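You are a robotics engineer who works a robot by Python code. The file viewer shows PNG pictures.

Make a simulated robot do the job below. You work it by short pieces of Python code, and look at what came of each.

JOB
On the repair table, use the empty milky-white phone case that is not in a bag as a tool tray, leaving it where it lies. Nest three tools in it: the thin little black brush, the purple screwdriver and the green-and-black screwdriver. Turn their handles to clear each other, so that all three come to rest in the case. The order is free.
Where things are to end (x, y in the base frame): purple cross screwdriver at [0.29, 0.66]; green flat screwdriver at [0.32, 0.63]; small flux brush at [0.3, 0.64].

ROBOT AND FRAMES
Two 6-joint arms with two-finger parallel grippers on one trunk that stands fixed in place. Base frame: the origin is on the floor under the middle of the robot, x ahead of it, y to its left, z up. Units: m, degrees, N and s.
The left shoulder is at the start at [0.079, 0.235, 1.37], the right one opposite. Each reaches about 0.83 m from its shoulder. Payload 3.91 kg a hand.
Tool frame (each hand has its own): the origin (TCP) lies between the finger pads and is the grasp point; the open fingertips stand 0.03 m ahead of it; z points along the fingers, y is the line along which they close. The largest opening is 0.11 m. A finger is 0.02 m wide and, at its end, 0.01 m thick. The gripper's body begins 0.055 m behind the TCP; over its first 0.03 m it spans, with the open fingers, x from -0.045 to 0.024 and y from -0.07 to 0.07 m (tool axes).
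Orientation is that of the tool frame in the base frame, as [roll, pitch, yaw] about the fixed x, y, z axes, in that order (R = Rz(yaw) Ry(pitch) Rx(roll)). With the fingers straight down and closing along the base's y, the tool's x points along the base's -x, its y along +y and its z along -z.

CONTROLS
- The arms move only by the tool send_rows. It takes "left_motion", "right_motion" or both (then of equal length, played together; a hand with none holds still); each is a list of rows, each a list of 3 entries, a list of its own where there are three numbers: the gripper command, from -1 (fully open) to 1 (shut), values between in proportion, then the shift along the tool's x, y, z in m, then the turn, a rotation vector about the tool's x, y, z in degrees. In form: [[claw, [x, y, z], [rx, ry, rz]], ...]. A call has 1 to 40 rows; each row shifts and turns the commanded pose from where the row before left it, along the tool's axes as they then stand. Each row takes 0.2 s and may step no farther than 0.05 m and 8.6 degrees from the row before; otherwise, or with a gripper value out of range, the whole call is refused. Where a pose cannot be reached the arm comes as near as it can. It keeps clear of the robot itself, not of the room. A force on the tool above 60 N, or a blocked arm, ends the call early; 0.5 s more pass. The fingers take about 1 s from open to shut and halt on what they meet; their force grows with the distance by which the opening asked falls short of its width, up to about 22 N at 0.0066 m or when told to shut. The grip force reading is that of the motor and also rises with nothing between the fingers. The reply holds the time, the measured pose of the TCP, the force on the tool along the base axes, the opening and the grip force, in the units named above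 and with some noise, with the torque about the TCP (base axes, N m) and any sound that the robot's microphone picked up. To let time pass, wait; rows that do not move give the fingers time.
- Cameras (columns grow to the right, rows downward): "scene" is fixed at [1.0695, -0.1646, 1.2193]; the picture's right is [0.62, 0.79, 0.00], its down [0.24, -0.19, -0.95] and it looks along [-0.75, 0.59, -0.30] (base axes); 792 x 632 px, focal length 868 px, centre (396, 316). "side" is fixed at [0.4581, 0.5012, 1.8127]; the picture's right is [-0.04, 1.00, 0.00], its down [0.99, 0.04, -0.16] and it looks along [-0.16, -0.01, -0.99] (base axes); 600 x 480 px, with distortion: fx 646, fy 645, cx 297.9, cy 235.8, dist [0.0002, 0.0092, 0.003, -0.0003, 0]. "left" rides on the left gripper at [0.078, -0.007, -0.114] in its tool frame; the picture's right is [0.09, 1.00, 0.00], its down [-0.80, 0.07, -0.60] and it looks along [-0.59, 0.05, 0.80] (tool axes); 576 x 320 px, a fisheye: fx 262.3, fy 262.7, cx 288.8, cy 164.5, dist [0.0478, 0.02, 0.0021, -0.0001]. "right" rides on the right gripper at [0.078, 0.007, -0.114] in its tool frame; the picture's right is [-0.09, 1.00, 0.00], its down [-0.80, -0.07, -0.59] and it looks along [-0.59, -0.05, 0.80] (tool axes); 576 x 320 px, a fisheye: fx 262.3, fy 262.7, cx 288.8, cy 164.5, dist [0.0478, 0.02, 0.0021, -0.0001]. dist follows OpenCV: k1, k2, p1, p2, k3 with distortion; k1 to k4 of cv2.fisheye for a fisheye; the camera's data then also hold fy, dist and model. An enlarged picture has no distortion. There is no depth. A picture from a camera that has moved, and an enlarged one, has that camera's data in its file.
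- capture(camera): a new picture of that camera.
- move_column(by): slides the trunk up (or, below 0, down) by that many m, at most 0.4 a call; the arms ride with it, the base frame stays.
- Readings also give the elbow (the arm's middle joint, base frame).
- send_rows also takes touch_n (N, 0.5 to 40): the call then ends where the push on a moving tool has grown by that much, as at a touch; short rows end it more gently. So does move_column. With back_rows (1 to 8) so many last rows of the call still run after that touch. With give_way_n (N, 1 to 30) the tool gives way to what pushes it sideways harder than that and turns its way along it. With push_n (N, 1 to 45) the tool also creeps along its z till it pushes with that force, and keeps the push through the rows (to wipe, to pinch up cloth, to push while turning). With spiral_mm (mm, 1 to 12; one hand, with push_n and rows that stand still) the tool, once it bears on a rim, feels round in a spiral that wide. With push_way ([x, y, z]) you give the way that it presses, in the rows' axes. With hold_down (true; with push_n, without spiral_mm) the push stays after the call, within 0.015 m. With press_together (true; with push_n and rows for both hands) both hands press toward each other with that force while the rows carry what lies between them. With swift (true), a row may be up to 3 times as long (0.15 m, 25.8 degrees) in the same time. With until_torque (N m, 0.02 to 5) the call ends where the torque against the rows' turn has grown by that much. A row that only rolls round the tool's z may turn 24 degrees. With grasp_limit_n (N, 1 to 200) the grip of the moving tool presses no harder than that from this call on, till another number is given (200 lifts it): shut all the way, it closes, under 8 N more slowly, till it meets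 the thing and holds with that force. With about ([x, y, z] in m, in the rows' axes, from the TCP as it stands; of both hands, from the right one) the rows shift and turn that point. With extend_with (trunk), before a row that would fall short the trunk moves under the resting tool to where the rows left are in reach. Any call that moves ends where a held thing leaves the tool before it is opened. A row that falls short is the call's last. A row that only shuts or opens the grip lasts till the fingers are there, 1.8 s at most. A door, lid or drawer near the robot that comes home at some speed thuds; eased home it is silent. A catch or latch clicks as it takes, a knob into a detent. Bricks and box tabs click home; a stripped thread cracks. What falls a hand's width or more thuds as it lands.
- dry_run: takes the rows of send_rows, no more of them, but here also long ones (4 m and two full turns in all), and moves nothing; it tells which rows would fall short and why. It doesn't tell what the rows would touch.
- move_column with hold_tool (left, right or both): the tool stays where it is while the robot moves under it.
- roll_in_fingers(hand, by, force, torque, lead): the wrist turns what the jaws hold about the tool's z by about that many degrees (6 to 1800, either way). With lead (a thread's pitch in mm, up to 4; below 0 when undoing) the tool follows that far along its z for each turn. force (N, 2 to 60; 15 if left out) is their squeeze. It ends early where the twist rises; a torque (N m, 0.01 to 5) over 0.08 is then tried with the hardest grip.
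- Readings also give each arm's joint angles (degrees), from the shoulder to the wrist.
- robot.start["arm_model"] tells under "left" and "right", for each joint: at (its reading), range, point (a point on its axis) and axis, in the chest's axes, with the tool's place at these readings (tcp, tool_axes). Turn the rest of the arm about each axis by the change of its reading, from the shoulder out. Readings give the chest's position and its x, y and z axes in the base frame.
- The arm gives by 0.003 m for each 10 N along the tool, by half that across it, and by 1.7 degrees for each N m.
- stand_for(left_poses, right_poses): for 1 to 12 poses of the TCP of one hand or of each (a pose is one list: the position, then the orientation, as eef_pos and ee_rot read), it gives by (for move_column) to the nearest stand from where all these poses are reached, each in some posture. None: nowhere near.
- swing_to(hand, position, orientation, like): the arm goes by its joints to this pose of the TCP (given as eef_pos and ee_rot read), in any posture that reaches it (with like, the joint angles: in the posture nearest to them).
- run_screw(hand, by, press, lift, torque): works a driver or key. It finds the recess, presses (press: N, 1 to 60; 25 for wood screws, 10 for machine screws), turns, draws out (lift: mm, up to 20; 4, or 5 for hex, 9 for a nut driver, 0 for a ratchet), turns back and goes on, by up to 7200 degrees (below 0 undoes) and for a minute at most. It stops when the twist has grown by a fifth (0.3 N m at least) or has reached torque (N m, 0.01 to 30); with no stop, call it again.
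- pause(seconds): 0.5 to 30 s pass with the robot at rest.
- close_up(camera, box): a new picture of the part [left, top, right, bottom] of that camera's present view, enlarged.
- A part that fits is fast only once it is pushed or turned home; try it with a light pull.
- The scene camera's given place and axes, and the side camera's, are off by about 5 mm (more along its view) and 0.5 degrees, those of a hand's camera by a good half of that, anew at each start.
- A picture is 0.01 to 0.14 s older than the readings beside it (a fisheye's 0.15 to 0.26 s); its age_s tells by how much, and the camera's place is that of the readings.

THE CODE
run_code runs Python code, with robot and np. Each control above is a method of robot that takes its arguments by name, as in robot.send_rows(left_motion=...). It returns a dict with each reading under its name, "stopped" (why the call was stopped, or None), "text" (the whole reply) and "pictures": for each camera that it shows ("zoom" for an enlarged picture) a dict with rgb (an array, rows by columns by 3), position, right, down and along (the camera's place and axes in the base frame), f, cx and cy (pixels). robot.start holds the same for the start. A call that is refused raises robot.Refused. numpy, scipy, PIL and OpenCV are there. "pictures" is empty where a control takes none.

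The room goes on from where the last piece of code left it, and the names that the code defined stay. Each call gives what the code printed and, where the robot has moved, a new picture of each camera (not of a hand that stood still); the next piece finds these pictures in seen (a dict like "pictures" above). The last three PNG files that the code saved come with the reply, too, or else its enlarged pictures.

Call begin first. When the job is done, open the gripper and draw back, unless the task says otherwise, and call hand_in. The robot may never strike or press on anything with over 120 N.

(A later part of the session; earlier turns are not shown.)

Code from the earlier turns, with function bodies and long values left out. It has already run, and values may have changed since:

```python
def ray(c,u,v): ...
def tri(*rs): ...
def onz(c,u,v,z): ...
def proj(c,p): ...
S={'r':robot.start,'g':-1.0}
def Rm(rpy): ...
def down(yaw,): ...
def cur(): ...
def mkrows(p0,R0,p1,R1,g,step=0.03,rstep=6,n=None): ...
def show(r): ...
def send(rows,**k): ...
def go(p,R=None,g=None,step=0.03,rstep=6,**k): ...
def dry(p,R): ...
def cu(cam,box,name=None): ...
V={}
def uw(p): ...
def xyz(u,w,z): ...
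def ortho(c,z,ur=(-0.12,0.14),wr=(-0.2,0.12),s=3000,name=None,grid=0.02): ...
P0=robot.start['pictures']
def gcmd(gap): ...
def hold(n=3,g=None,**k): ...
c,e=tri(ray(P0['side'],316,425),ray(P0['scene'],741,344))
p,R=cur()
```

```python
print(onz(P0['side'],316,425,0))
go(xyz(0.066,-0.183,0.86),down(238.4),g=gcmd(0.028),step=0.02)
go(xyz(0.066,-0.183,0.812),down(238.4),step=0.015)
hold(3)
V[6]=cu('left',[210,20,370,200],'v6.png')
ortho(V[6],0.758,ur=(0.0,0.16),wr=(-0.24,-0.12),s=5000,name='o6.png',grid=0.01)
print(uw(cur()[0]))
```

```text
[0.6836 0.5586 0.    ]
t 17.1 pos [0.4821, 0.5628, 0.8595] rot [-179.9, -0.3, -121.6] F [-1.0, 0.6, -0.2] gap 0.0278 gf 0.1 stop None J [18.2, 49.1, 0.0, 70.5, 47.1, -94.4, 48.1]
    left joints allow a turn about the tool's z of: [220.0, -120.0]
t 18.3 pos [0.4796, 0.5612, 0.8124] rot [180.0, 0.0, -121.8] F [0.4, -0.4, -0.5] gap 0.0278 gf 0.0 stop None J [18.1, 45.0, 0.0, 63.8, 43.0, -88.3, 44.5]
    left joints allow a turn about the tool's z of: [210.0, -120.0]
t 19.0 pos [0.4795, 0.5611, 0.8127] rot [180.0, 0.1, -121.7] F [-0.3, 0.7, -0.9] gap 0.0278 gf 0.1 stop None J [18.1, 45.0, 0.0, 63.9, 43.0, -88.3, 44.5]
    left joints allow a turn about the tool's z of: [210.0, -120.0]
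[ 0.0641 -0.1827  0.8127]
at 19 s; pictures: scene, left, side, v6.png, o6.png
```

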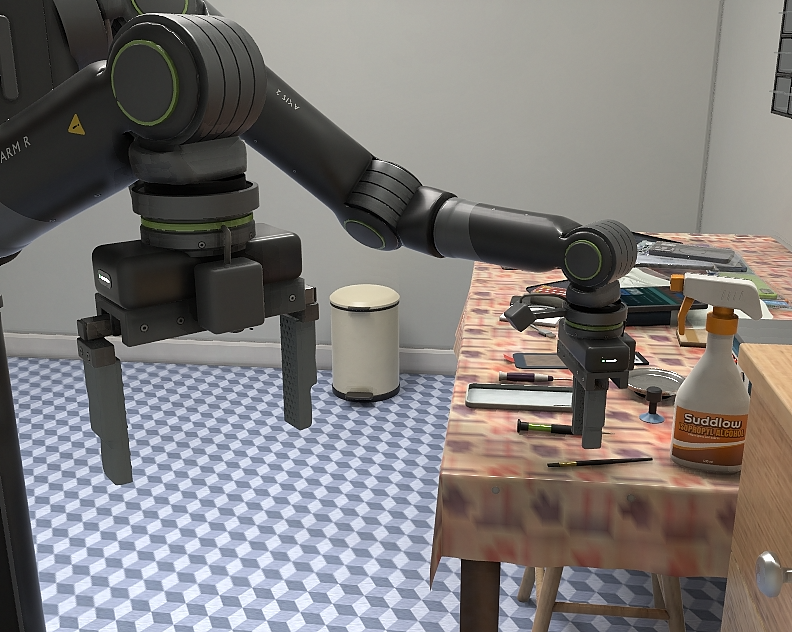

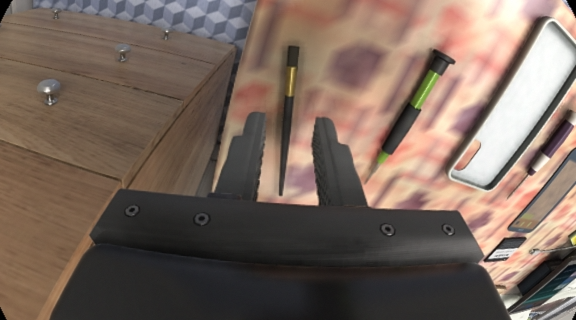

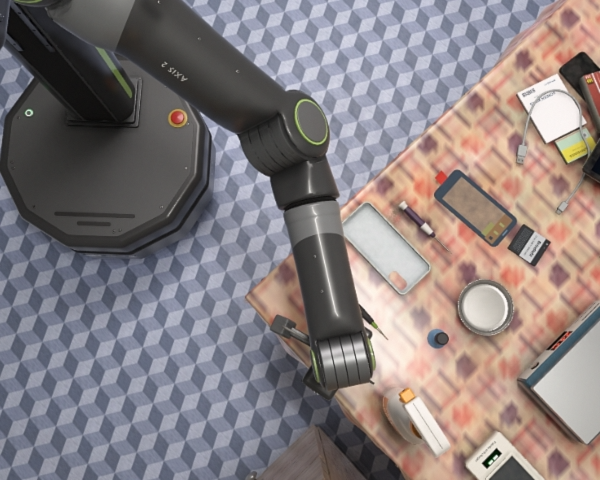

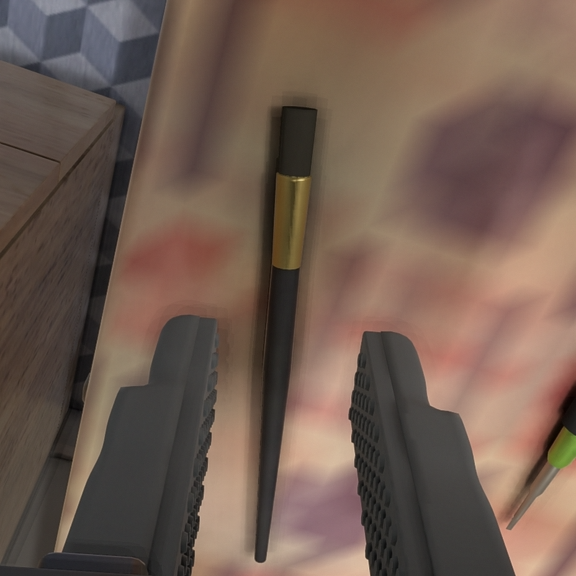

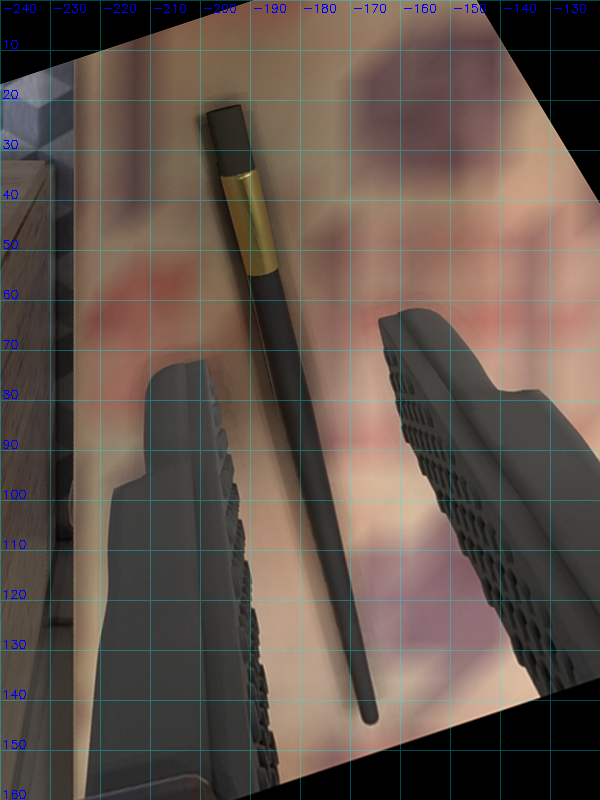

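```python
go(xyz(0.068,-0.184,0.797),down(238.4),step=0.01)
go(xyz(0.068,-0.184,0.775),down(238.4),step=0.001,touch_n=3)
hold(3)
print(uw(cur()[0]))
V[7]=cu('left',[210,20,370,200],'v7.png')
zz=cu('scene',[520,400,680,490],'s7.png')
```

```text
t 19.9 pos [0.4846, 0.5636, 0.7951] rot [180.0, 0.1, -121.8] F [-0.2, 0.2, -0.7] gap 0.0278 gf 0.0 stop None J [19.3, 43.6, 0.0, 59.9, 41.6, -86.0, 42.6]
    left joints allow a turn about the tool's z of: [210.0, -130.0]
t 24.3 pos [0.4841, 0.5619, 0.7803] rot [179.9, 0.0, -121.7] F [-1.1, -0.9, 1.4] gap 0.0279 gf 0.4 stop stopped in row 20 (left hand): the force on the tool changed by as much as was asked; the commanded pose now lies on the row's line, as far along as the tool got J [19.7, 42.2, 0.0, 56.8, 40.4, -83.8, 41.3]
    left joints allow a turn about the tool's z of: [210.0, -130.0]
    stopped in row 20 (left hand): the force on the tool changed by as much as was asked; the commanded pose now lies on the row's line, as far along as the tool got
t 25.0 pos [0.4841, 0.5619, 0.7803] rot [179.9, 0.0, -121.7] F [-1.0, -0.4, 1.3] gap 0.0279 gf 0.1 stop None J [19.7, 42.2, 0.0, 56.9, 40.4, -83.8, 41.3]
    left joints allow a turn about the tool's z of: [210.0, -130.0]
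[ 0.0679 -0.1854  0.7803]
at 25 s; pictures: scene, left, side, v7.png, s7.png
```

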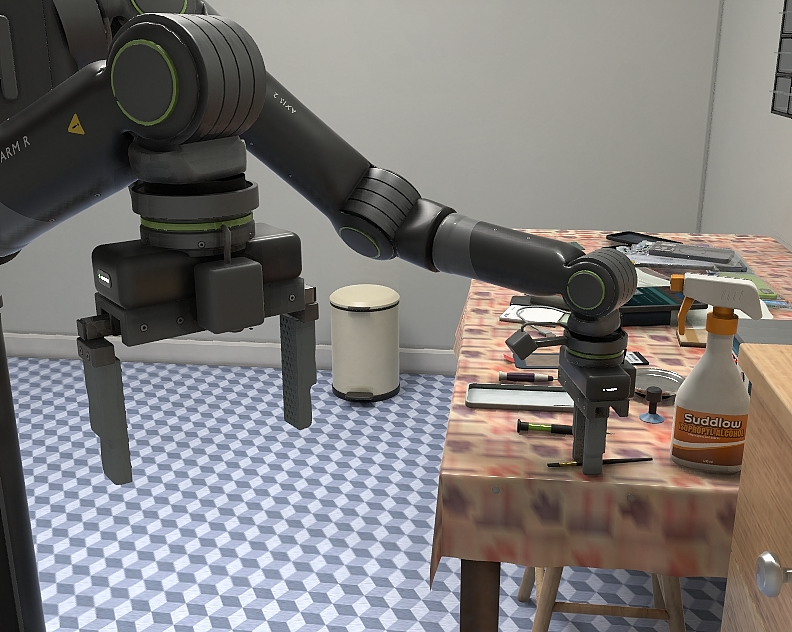

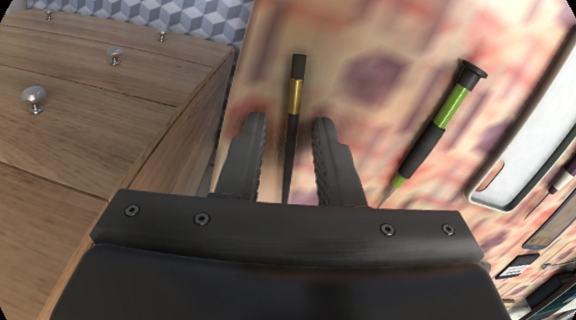

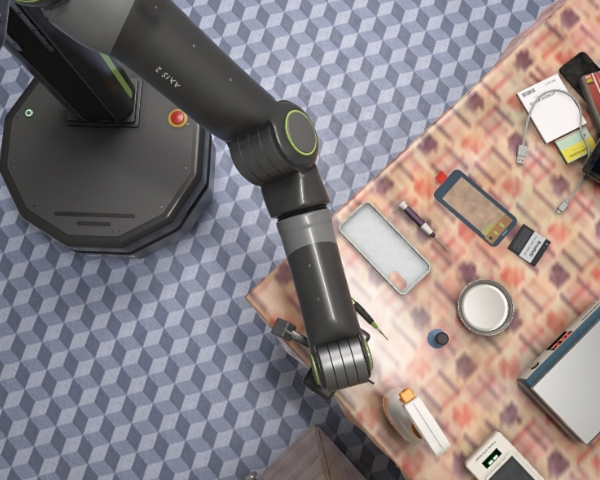

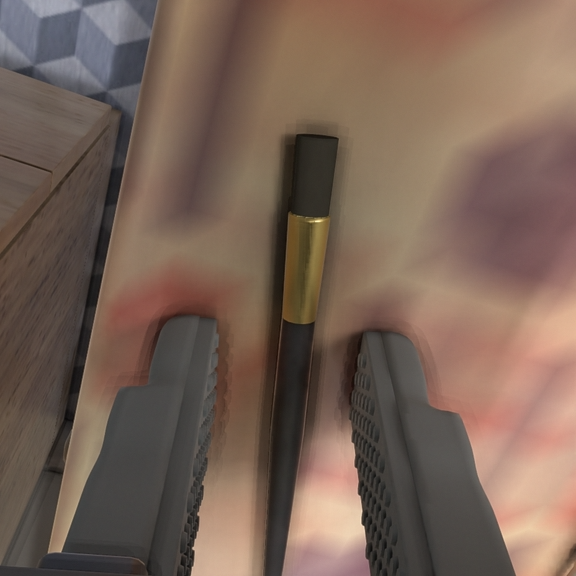

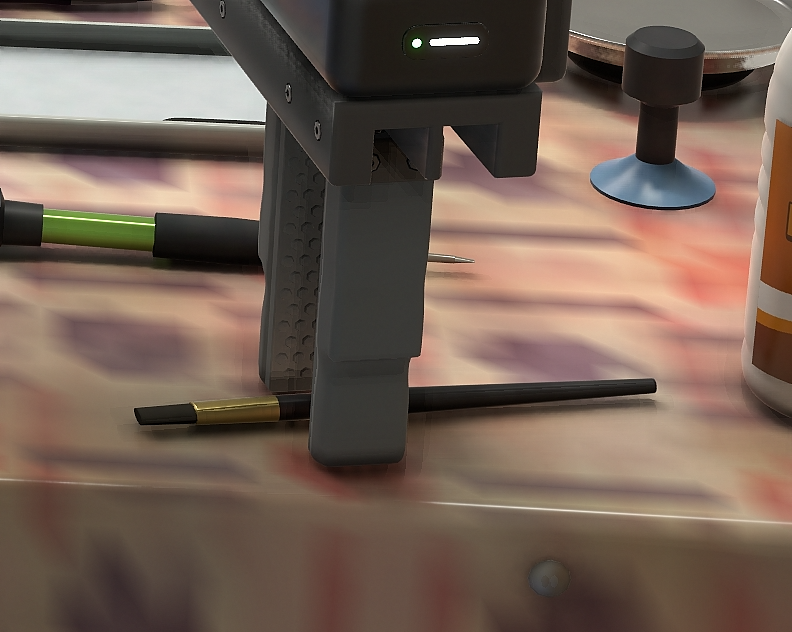

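```python
send([[S['g'],[0,0.0006,-0.0008],[0,0,0]],[S['g'],[0,0,0],[0,0,0]]])
hold(2,g=gcmd(0.014))
hold(4,g=1.0,grasp_limit_n=12)
pg=cur()[0];print(uw(pg))
send([[1.0,[0,0,-0.005],[0,0,0]]]*2+[[1.0,[0,0,-0.01],[0,0,0]]]*3)
V[8]=cu('left',[210,20,370,200],'v8.png')
zz=cu('scene',[520,380,680,490],'s8.png')
```

```text
t 25.5 pos [0.4824, 0.5614, 0.7799] rot [180.0, 0.1, -121.7] F [0.2, -1.0, -0.7] gap 0.0276 gf 0.1 stop None J [19.4, 42.3, 0.0, 57.5, 40.6, -83.8, 41.6]
    left joints allow a turn about the tool's z of: [210.0, -130.0]
t 26.5 pos [0.4836, 0.5625, 0.7808] rot [180.0, 0.0, -121.7] F [0.3, 0.2, 0.6] gap 0.014 gf 0.0 stop None J [19.6, 42.4, 0.0, 57.2, 40.6, -83.9, 41.4]
    left joints allow a turn about the tool's z of: [210.0, -130.0]
t 28.3 pos [0.4831, 0.5624, 0.7806] rot [-180.0, 0.2, -121.8] F [0.3, 0.5, 1.8] gap 0.0066 gf 10.5 stop None J [19.4, 42.3, 0.0, 57.4, 40.4, -83.9, 41.5]
    left joints allow a turn about the tool's z of: [210.0, -130.0]
[ 0.0675 -0.1843  0.7806]
t 29.7 pos [0.4821, 0.5624, 0.8219] rot [-180.0, 0.1, -121.8] F [0.5, -0.3, -0.1] gap 0.0066 gf 10.8 stop None J [18.5, 45.5, 0.0, 64.6, 43.3, -89.4, 44.9]
    left joints allow a turn about the tool's z of: [210.0, -120.0]
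at 30 s; pictures: scene, left, side, v8.png, s8.png
```

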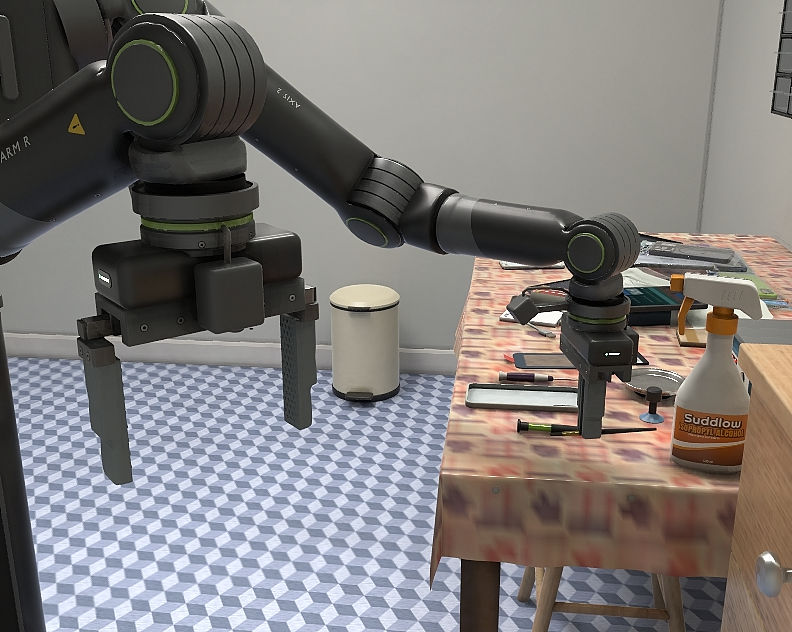

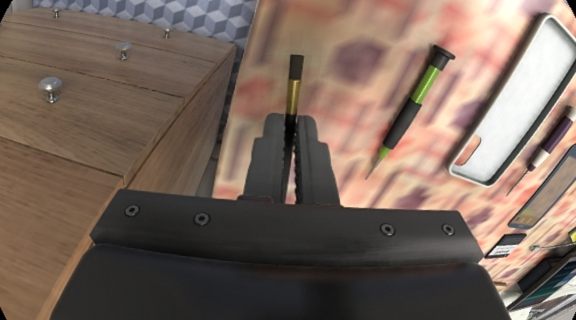

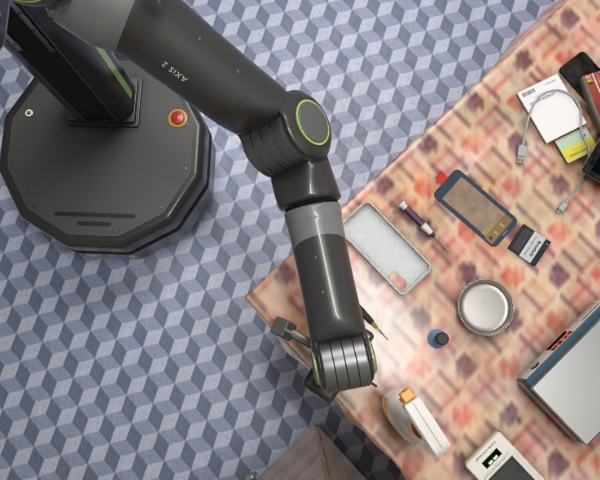

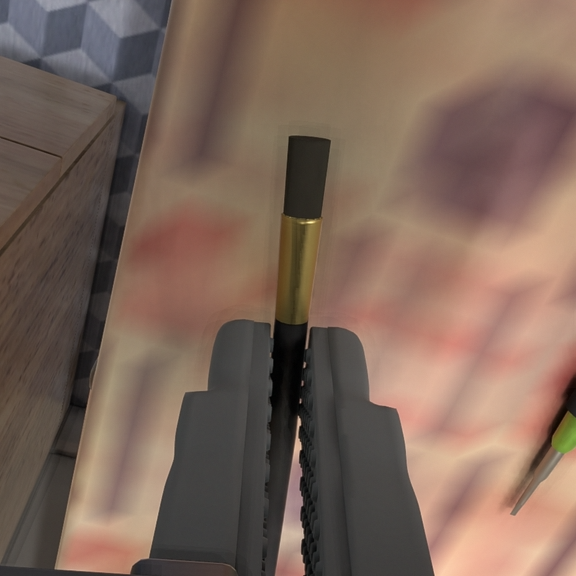

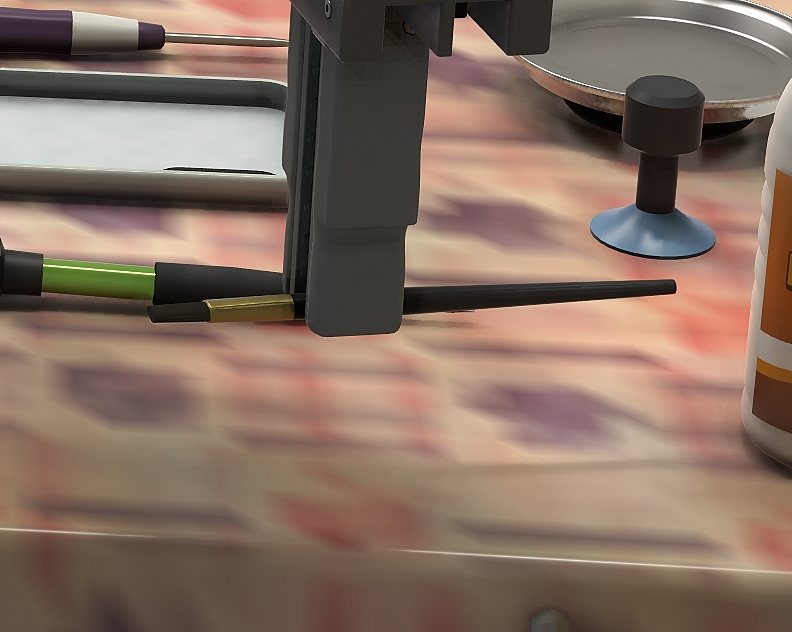

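```python
print('brush ends',uw(onz(V[6],299,108,0.7535)),uw(onz(V[6],261,560,0.7535)))
go(xyz(0.02,-0.16,0.83),down(232),step=0.015)
go(xyz(-0.02,0.0,0.83),down(225),step=0.02)
hold(3)
V[9]=cu('left',[200,0,380,200],'v9.png')
ortho(V[9],0.760,ur=(-0.1,0.1),wr=(-0.06,0.06),s=4500,name='o9.png',grid=0.01)
print(uw(cur()[0]))
zz=cu('scene',[450,340,610,430],'s9.png')
```

```text
brush ends [ 0.0226 -0.1951  0.7535] [ 0.1479 -0.1644  0.7535]
t 30.9 pos [0.4339, 0.5458, 0.828] rot [179.9, -0.4, -127.6] F [0.3, 0.3, -0.1] gap 0.0066 gf 11.1 stop None J [8.3, 49.3, 0.0, 79.4, 48.8, -91.1, 46.3]
    left joints allow a turn about the tool's z of: [210.0, -120.0]
t 33.3 pos [0.2911, 0.6308, 0.8303] rot [-179.8, 0.5, -135.1] F [0.5, 0.6, -0.3] gap 0.0066 gf 11.7 stop None J [-19.7, 68.8, 0.0, 84.6, 71.1, -68.3, 34.5]
    left joints allow a turn about the tool's z of: [200.0, -130.0]
t 33.9 pos [0.2911, 0.6307, 0.8302] rot [-179.8, 0.5, -135.1] F [0.6, 0.3, -1.1] gap 0.0066 gf 10.9 stop None J [-19.7, 68.7, 0.0, 84.6, 71.1, -68.3, 34.6]
    left joints allow a turn about the tool's z of: [200.0, -130.0]
[-0.0199 -0.0003  0.8302]
at 34 s; pictures: scene, left, side, v9.png, o9.png, s9.png
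```

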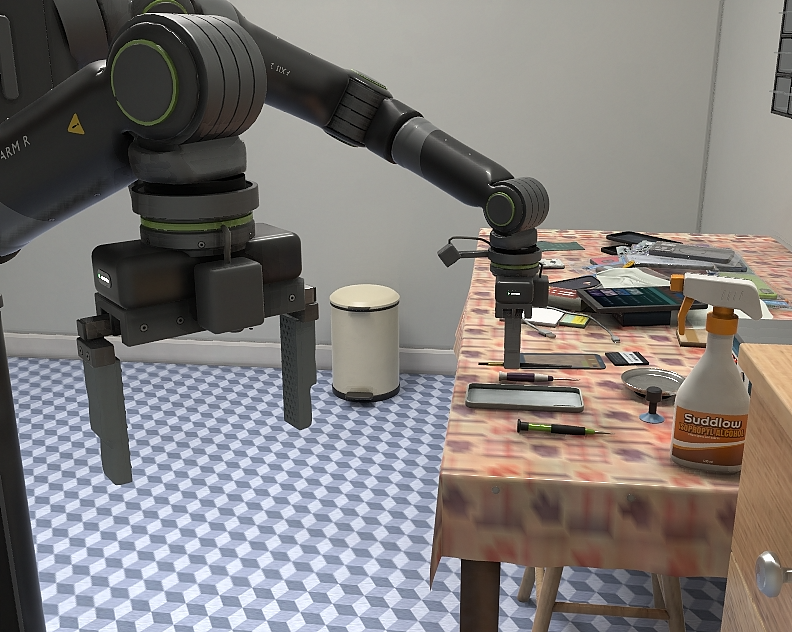

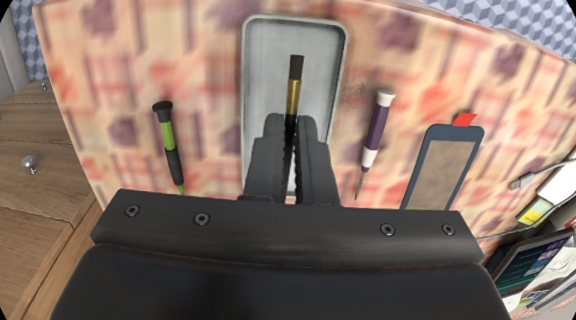

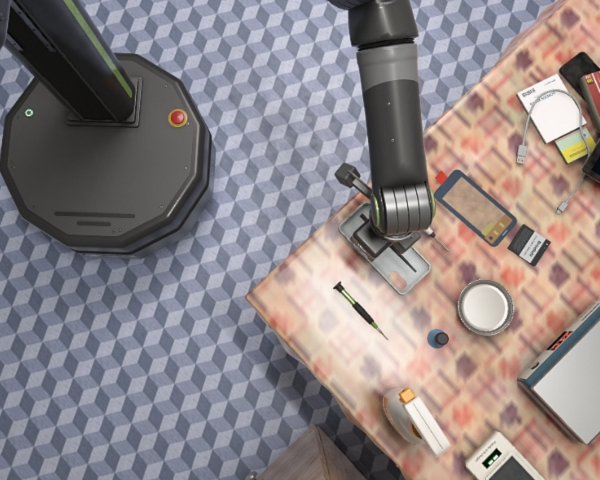

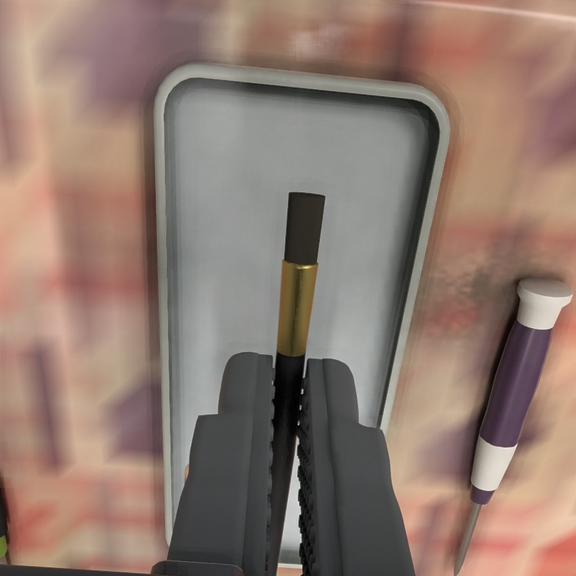

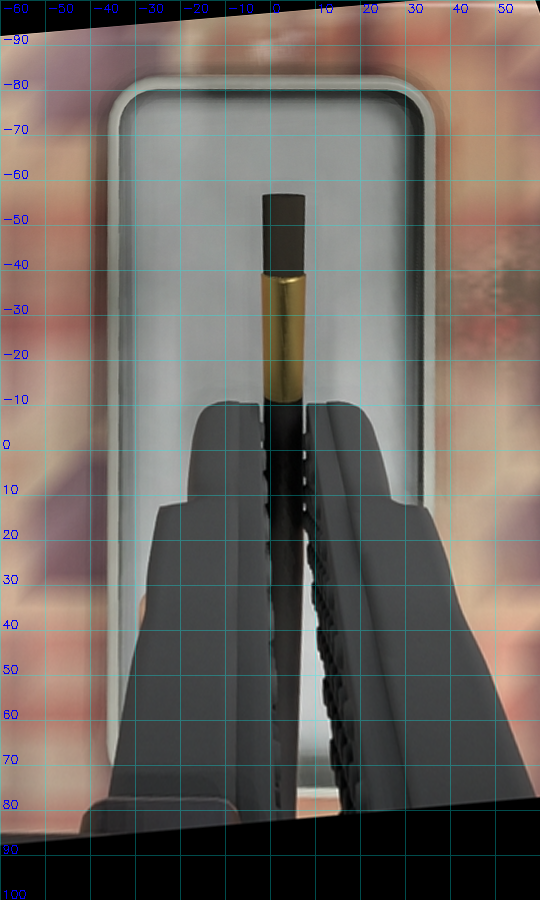

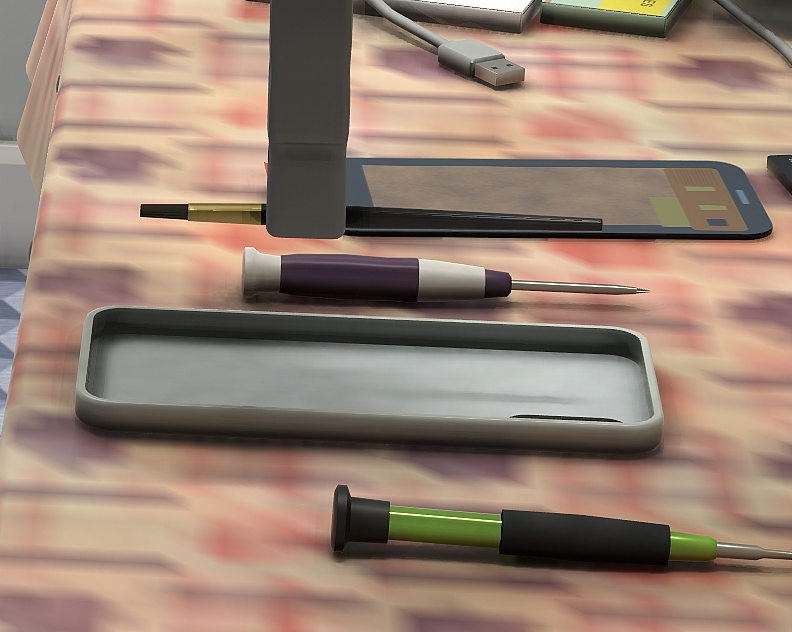

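```python
go(xyz(-0.021,0.0,0.797),down(225),step=0.01)
go(xyz(-0.021,0.0,0.7795),down(225),step=0.001,touch_n=2.5)
print(uw(cur()[0]))
V[10]=cu('left',[200,0,380,200],'v10.png')
zz=cu('scene',[450,340,610,430],'s10.png')
```

```text
t 35.7 pos [0.2899, 0.6318, 0.7968] rot [-180.0, -0.2, -135.1] F [-0.7, -0.2, 0.1] gap 0.0066 gf 11.2 stop None J [-16.1, 62.9, 0.0, 79.3, 66.5, -69.8, 30.6]
    left joints allow a turn about the tool's z of: [200.0, -140.0]
t 39.8 pos [0.2914, 0.6309, 0.7813] rot [-180.0, -0.2, -135.1] F [-0.3, -0.1, 0.3] gap 0.0066 gf 10.7 stop stopped in row 18 (left hand): the force on the tool changed by as much as was asked; the commanded pose now lies on the row's line, as far along as the tool got J [-14.7, 60.3, 0.0, 77.4, 64.2, -69.8, 29.4]
    left joints allow a turn about the tool's z of: [200.0, -140.0]
    stopped in row 18 (left hand): the force on the tool changed by as much as was asked; the commanded pose now lies on the row's line, as far along as the tool got
[-0.0196 -0.0004  0.7813]
at 40 s; pictures: scene, left, side, v10.png, s10.png
```

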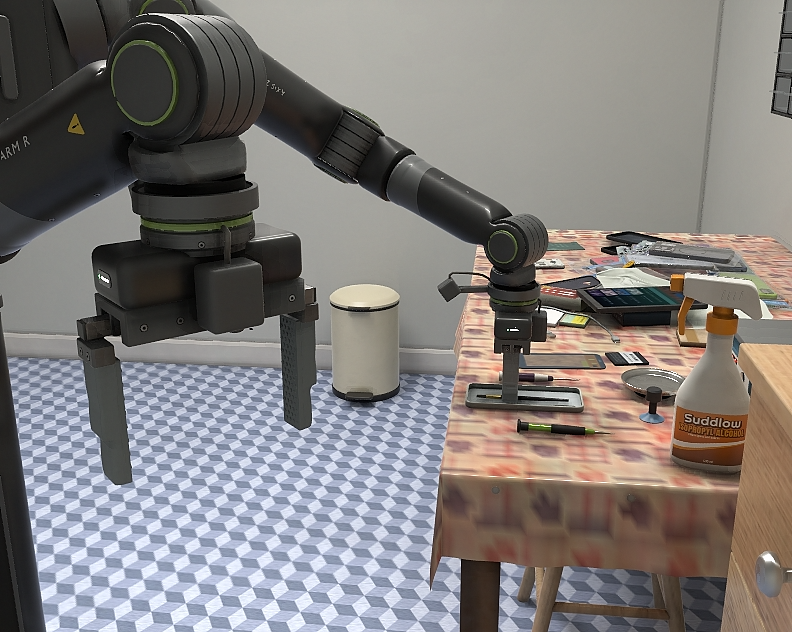

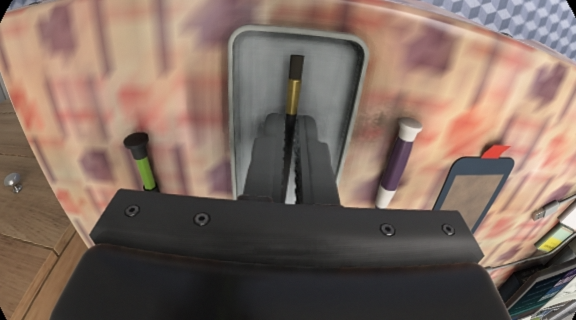

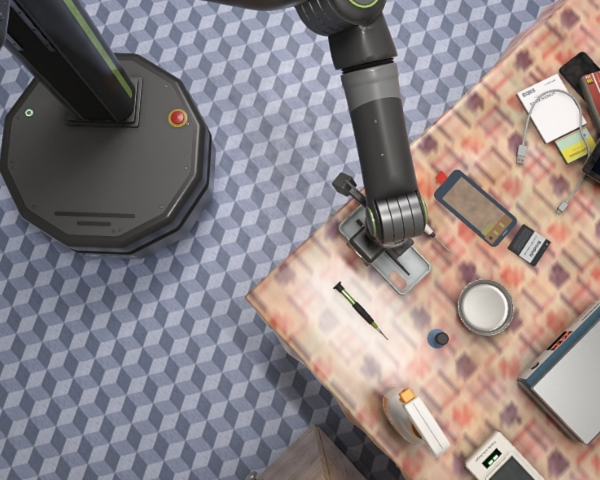

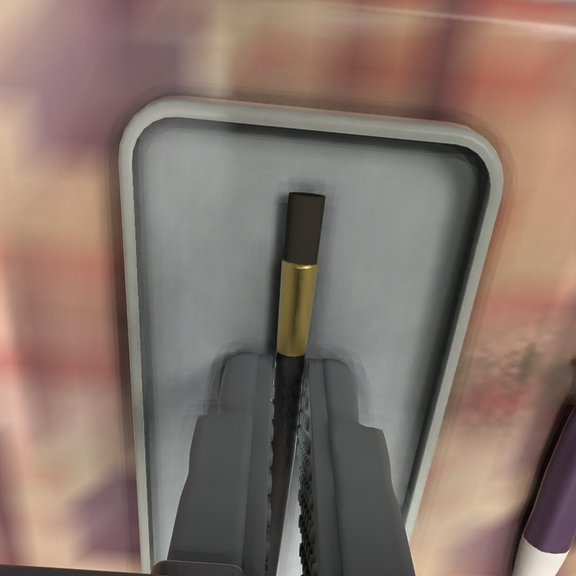

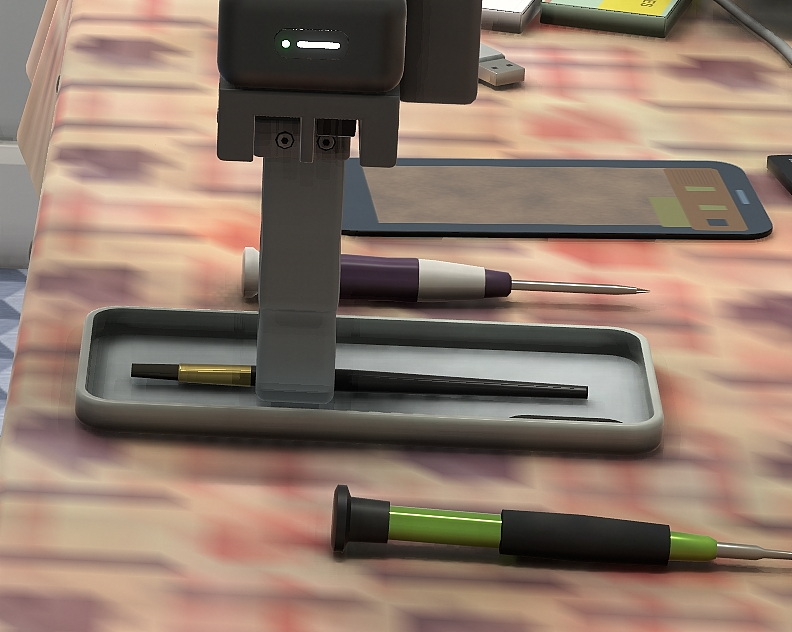

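```python
send([[1.0,[0,0,-0.0005],[0,0,0]]])
hold(3,g=gcmd(0.016))
send([[S['g'],[0,0,-0.005],[0,0,0]]]*3+[[S['g'],[0,0,-0.015],[0,0,0]]]*3)
hold(2,g=gcmd(0.034))
V[11]=cu('left',[200,0,380,200],'v11.png')
go(xyz(0.042,-0.099,0.835),down(225),step=0.02)
go(xyz(0.042,-0.099,0.812),down(225),step=0.012)
hold(3)
V[12]=cu('left',[200,0,380,200],'v12.png')
ortho(V[12],0.7565,ur=(-0.04,0.13),wr=(-0.15,-0.05),s=5000,name='o12.png',grid=0.01)
print(uw(cur()[0]))
```

```text
t 40.1 pos [0.2899, 0.6296, 0.7822] rot [-180.0, -0.2, -135.1] F [0.5, 0.1, -0.2] gap 0.0066 gf 11.2 stop None J [-15.0, 60.5, 0.0, 77.6, 64.4, -69.7, 29.6]
    left joints allow a turn about the tool's z of: [200.0, -140.0]
t 41.5 pos [0.29, 0.6295, 0.7819] rot [179.8, 0.2, -135.2] F [-0.8, -0.6, 0.4] gap 0.0161 gf 0.0 stop None J [-15.2, 60.4, 0.0, 77.9, 64.1, -69.3, 29.9]
    left joints allow a turn about the tool's z of: [200.0, -140.0]
t 43.1 pos [0.2895, 0.6289, 0.8421] rot [179.8, 0.2, -135.2] F [-0.3, -0.2, -0.1] gap 0.0161 gf 0.1 stop None J [-21.0, 71.1, 0.0, 86.4, 73.1, -68.3, 36.0]
    left joints allow a turn about the tool's z of: [200.0, -130.0]
t 44.0 pos [0.29, 0.6289, 0.8423] rot [179.8, 0.1, -135.2] F [0.6, -0.1, 0.0] gap 0.0346 gf 0.1 stop None J [-20.8, 71.1, 0.0, 86.4, 73.1, -68.5, 35.9]
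    left joints allow a turn about the tool's z of: [200.0, -130.0]
t 45.7 pos [0.4036, 0.6055, 0.835] rot [-180.0, -0.1, -134.6] F [0.0, 1.6, -0.3] gap 0.0346 gf 0.1 stop None J [4.5, 56.4, 0.0, 74.2, 56.4, -85.4, 33.4]
    left joints allow a turn about the tool's z of: [200.0, -140.0]
t 46.5 pos [0.4061, 0.6057, 0.8116] rot [180.0, -0.1, -135.0] F [-0.6, 0.9, -0.8] gap 0.0346 gf 0.1 stop None J [5.6, 53.6, 0.0, 70.5, 53.7, -83.6, 30.6]
    left joints allow a turn about the tool's z of: [200.0, -140.0]
t 47.1 pos [0.4064, 0.6057, 0.8117] rot [180.0, -0.1, -135.0] F [1.1, 0.7, -0.1] gap 0.0346 gf 0.0 stop None J [5.6, 53.6, 0.0, 70.5, 53.7, -83.6, 30.6]
    left joints allow a turn about the tool's z of: [200.0, -140.0]
[ 0.0439 -0.0995  0.8117]
at 47 s; pictures: scene, left, side, v11.png, v12.png, o12.png
```

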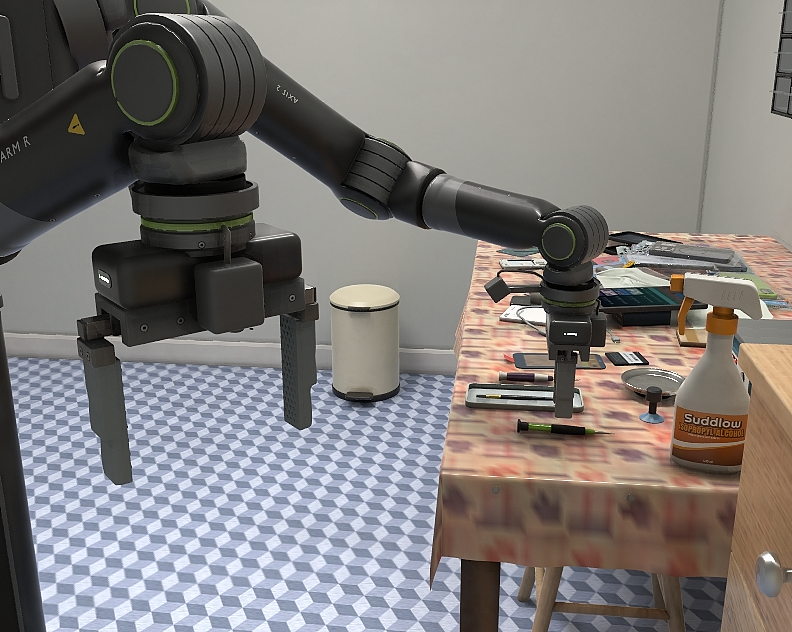

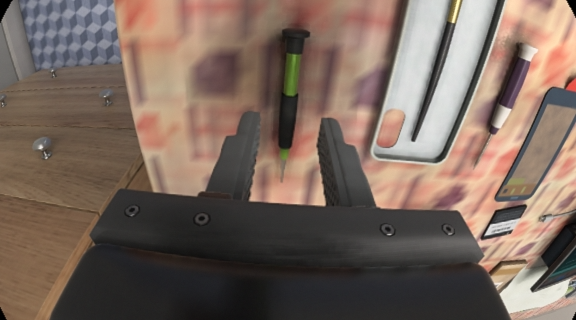

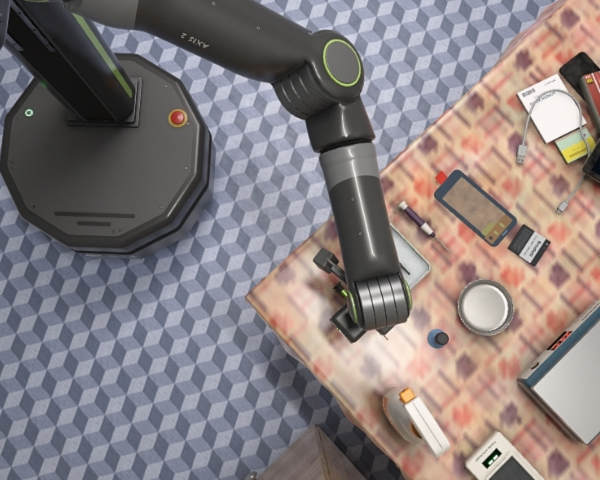

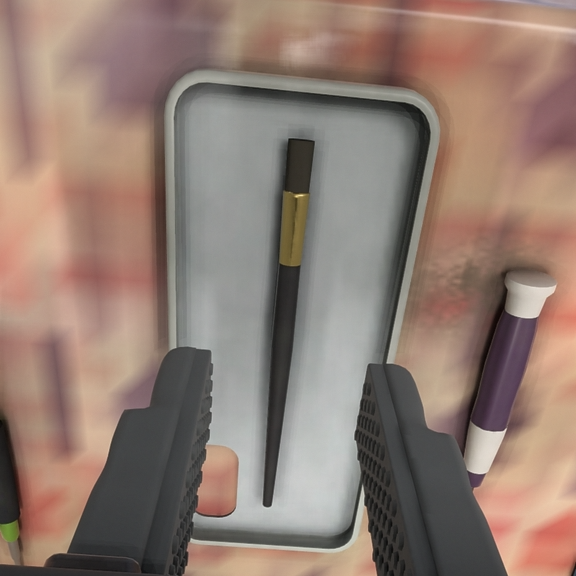

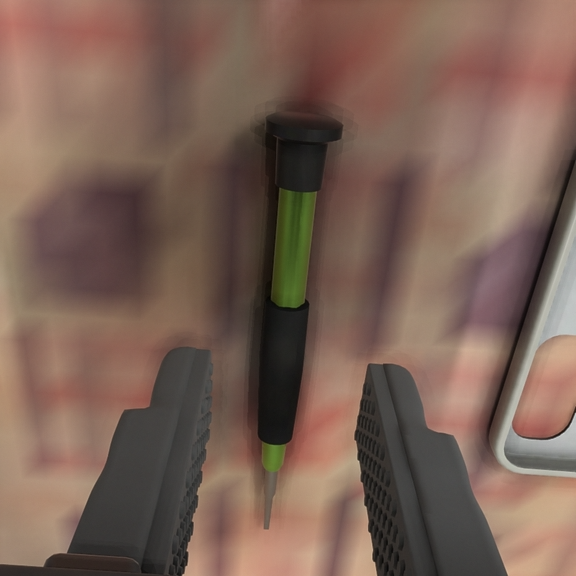

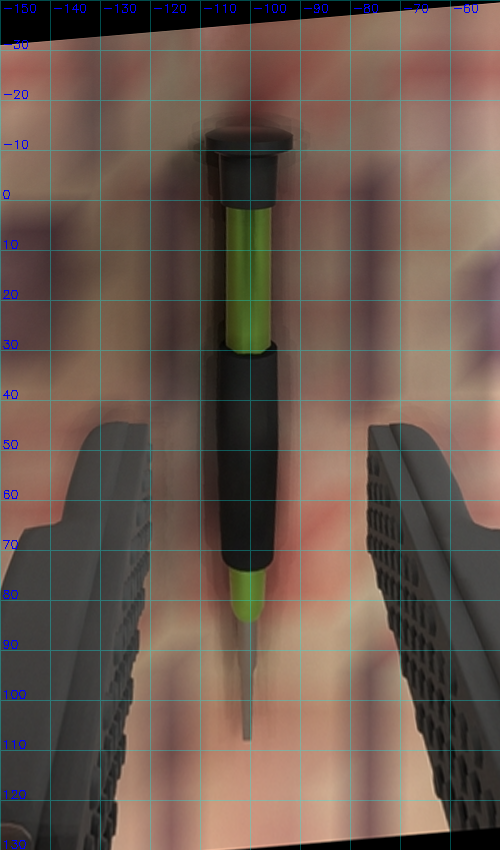

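```python
def fine(p,R,tol=0.0008,n=2,**k):
    for i in range(n):
        if np.linalg.norm(cur()[0]-p)<tol: break
        p0,R0=cur()
        send(mkrows(p0,R0,p,R,S['g'],0.003)+[[S['g'],[0,0,0],[0,0,0]]],**k)
go(xyz(0.042,-0.1003,0.792),down(225),step=0.007,g=gcmd(0.028))
go(xyz(0.042,-0.1003,0.783),down(225),step=0.002,touch_n=4)
hold(2)
print(uw(cur()[0]))
```

```text
t 49.0 pos [0.4052, 0.6024, 0.7928] rot [-179.9, 0.2, -135.2] F [-0.4, -0.2, 0.3] gap 0.0285 gf 0.0 stop None J [5.8, 51.5, 0.0, 68.3, 51.6, -81.6, 29.4]
    left joints allow a turn about the tool's z of: [200.0, -140.0]
t 50.5 pos [0.4057, 0.6047, 0.7822] rot [-179.8, -0.3, -134.6] F [0.4, -0.3, 0.6] gap 0.0285 gf 0.0 stop None J [6.7, 50.4, 0.0, 65.6, 51.0, -80.9, 28.1]
    left joints allow a turn about the tool's z of: [200.0, -140.0]
t 51.0 pos [0.4048, 0.6042, 0.7833] rot [-179.8, -0.2, -134.7] F [-0.1, 0.6, -0.5] gap 0.0285 gf 0.1 stop None J [6.7, 50.4, 0.0, 65.7, 50.9, -80.9, 28.1]
    left joints allow a turn about the tool's z of: [200.0, -140.0]
[ 0.0417 -0.0994  0.7833]
at 51 s; pictures: scene, left, side
```

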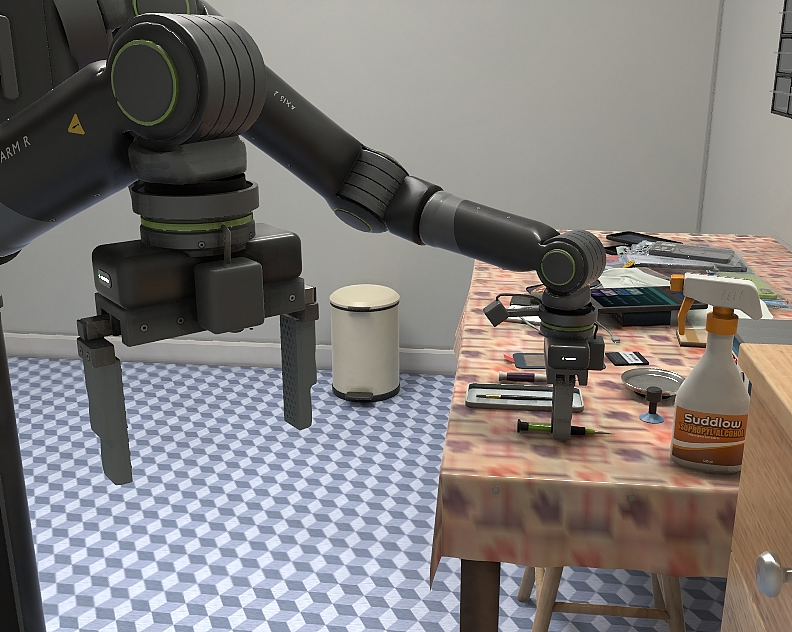

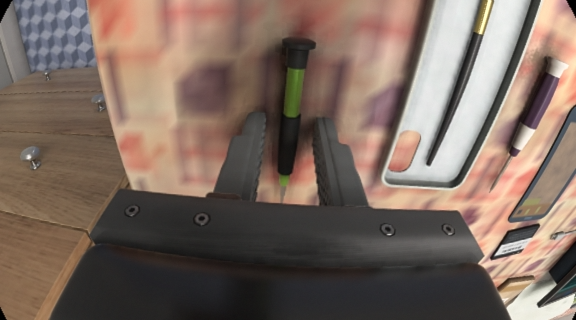

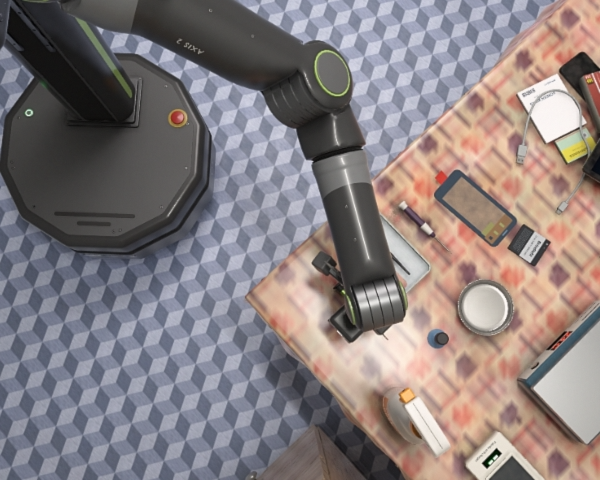

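```python
hold(2,g=gcmd(0.019))
hold(4,g=1.0,grasp_limit_n=12)
pg=cur()[0];print(uw(pg))
send([[1.0,[0,0,-0.004],[0,0,0]]]*2+[[1.0,[0,0,-0.008],[0,0,0]]]*3)
V[13]=cu('left',[200,0,380,200],'v13.png')
zz=cu('scene',[480,370,640,460],'s13.png')
```

```text
t 52.0 pos [0.4048, 0.6044, 0.783] rot [179.9, 0.1, -134.8] F [-0.4, -0.4, 0.8] gap 0.0193 gf 0.0 stop None J [6.6, 50.4, 0.0, 65.9, 50.7, -80.7, 28.2]
    left joints allow a turn about the tool's z of: [200.0, -140.0]
t 54.0 pos [0.4053, 0.6044, 0.7831] rot [179.8, -0.2, -134.9] F [-0.4, 0.1, 0.7] gap 0.0115 gf 10.4 stop None J [6.9, 50.3, 0.0, 65.5, 50.6, -81.0, 28.0]
    left joints allow a turn about the tool's z of: [200.0, -140.0]
[ 0.0422 -0.0996  0.7831]
t 55.5 pos [0.4066, 0.6044, 0.8138] rot [179.8, -0.3, -134.8] F [0.3, 0.1, -0.8] gap 0.0115 gf 10.5 stop None J [5.7, 53.8, 0.0, 70.9, 53.8, -84.3, 31.1]
    left joints allow a turn about the tool's z of: [200.0, -140.0]
at 56 s; pictures: scene, left, side, v13.png, s13.png
```

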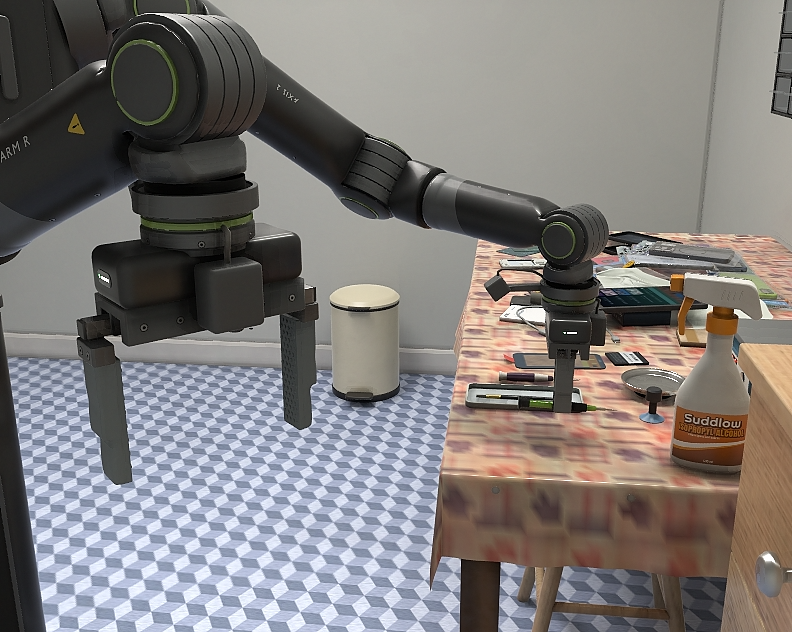

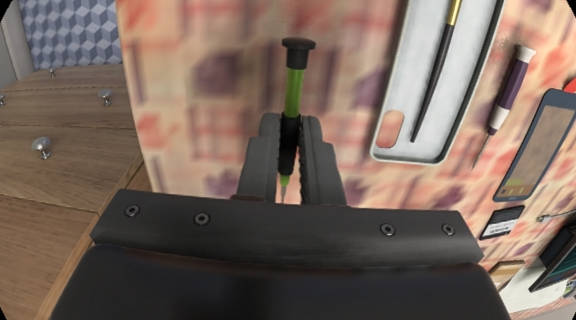

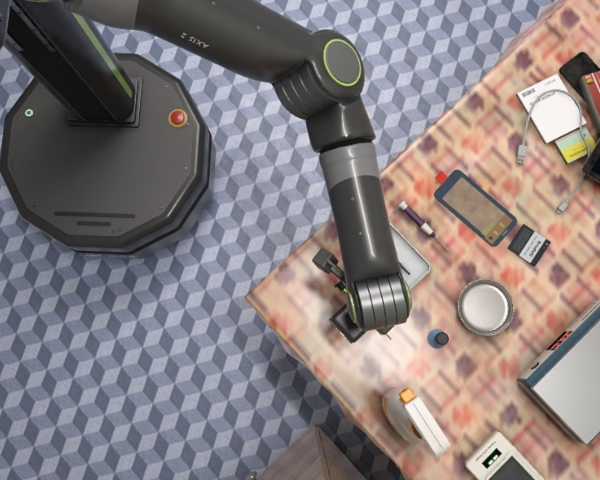

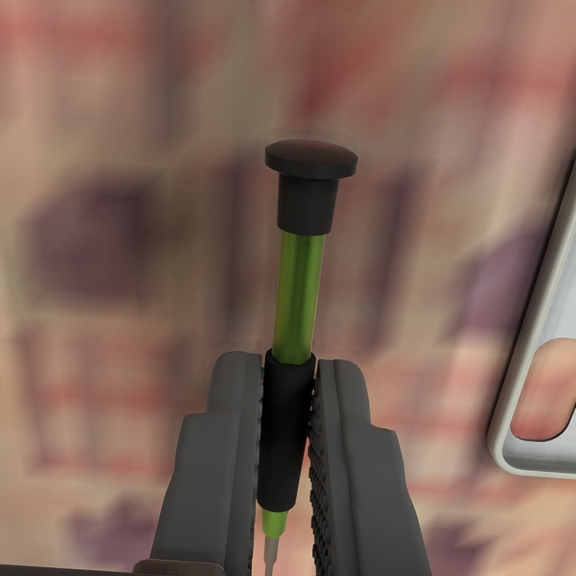

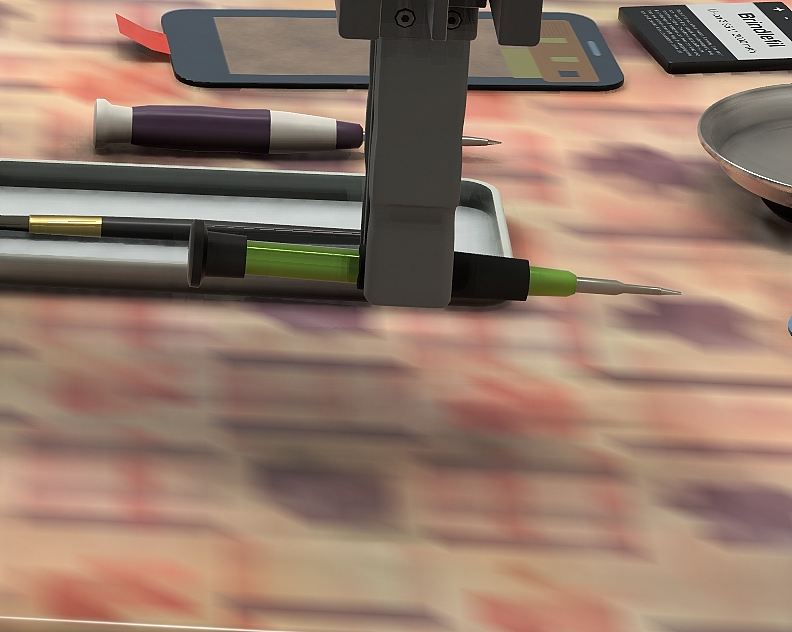

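```python
go(xyz(-0.008,-0.016,0.815),down(225),step=0.015)
go(xyz(-0.008,-0.016,0.797),down(225),step=0.005)
hold(3)
print(uw(cur()[0]))
V[14]=cu('left',[200,0,400,200],'v14.png')
ortho(V[14],0.760,ur=(-0.1,0.06),wr=(-0.06,0.06),s=5000,name='o14.png',grid=0.01)
zz=cu('scene',[450,340,610,430],'s14.png')
```

```text
t 57.4 pos [0.3094, 0.6289, 0.8157] rot [-179.8, 0.3, -134.9] F [0.5, 0.0, 0.8] gap 0.0115 gf 11.5 stop None J [-13.9, 64.1, 0.0, 80.8, 66.7, -72.2, 32.9]
    left joints allow a turn about the tool's z of: [200.0, -140.0]
t 58.7 pos [0.3117, 0.6267, 0.7955] rot [-179.8, 0.3, -134.9] F [0.1, -0.3, -0.1] gap 0.0115 gf 10.6 stop None J [-12.2, 60.8, 0.0, 78.1, 63.9, -72.1, 31.2]
    left joints allow a turn about the tool's z of: [200.0, -140.0]
t 59.3 pos [0.3115, 0.6268, 0.7958] rot [-179.8, 0.3, -134.9] F [-0.1, -1.5, 0.1] gap 0.0115 gf 10.4 stop None J [-12.3, 60.9, 0.0, 78.2, 63.9, -72.1, 31.2]
    left joints allow a turn about the tool's z of: [200.0, -140.0]
[-0.0083 -0.0175  0.7958]
at 59 s; pictures: scene, left, side, v14.png, o14.png, s14.png
```

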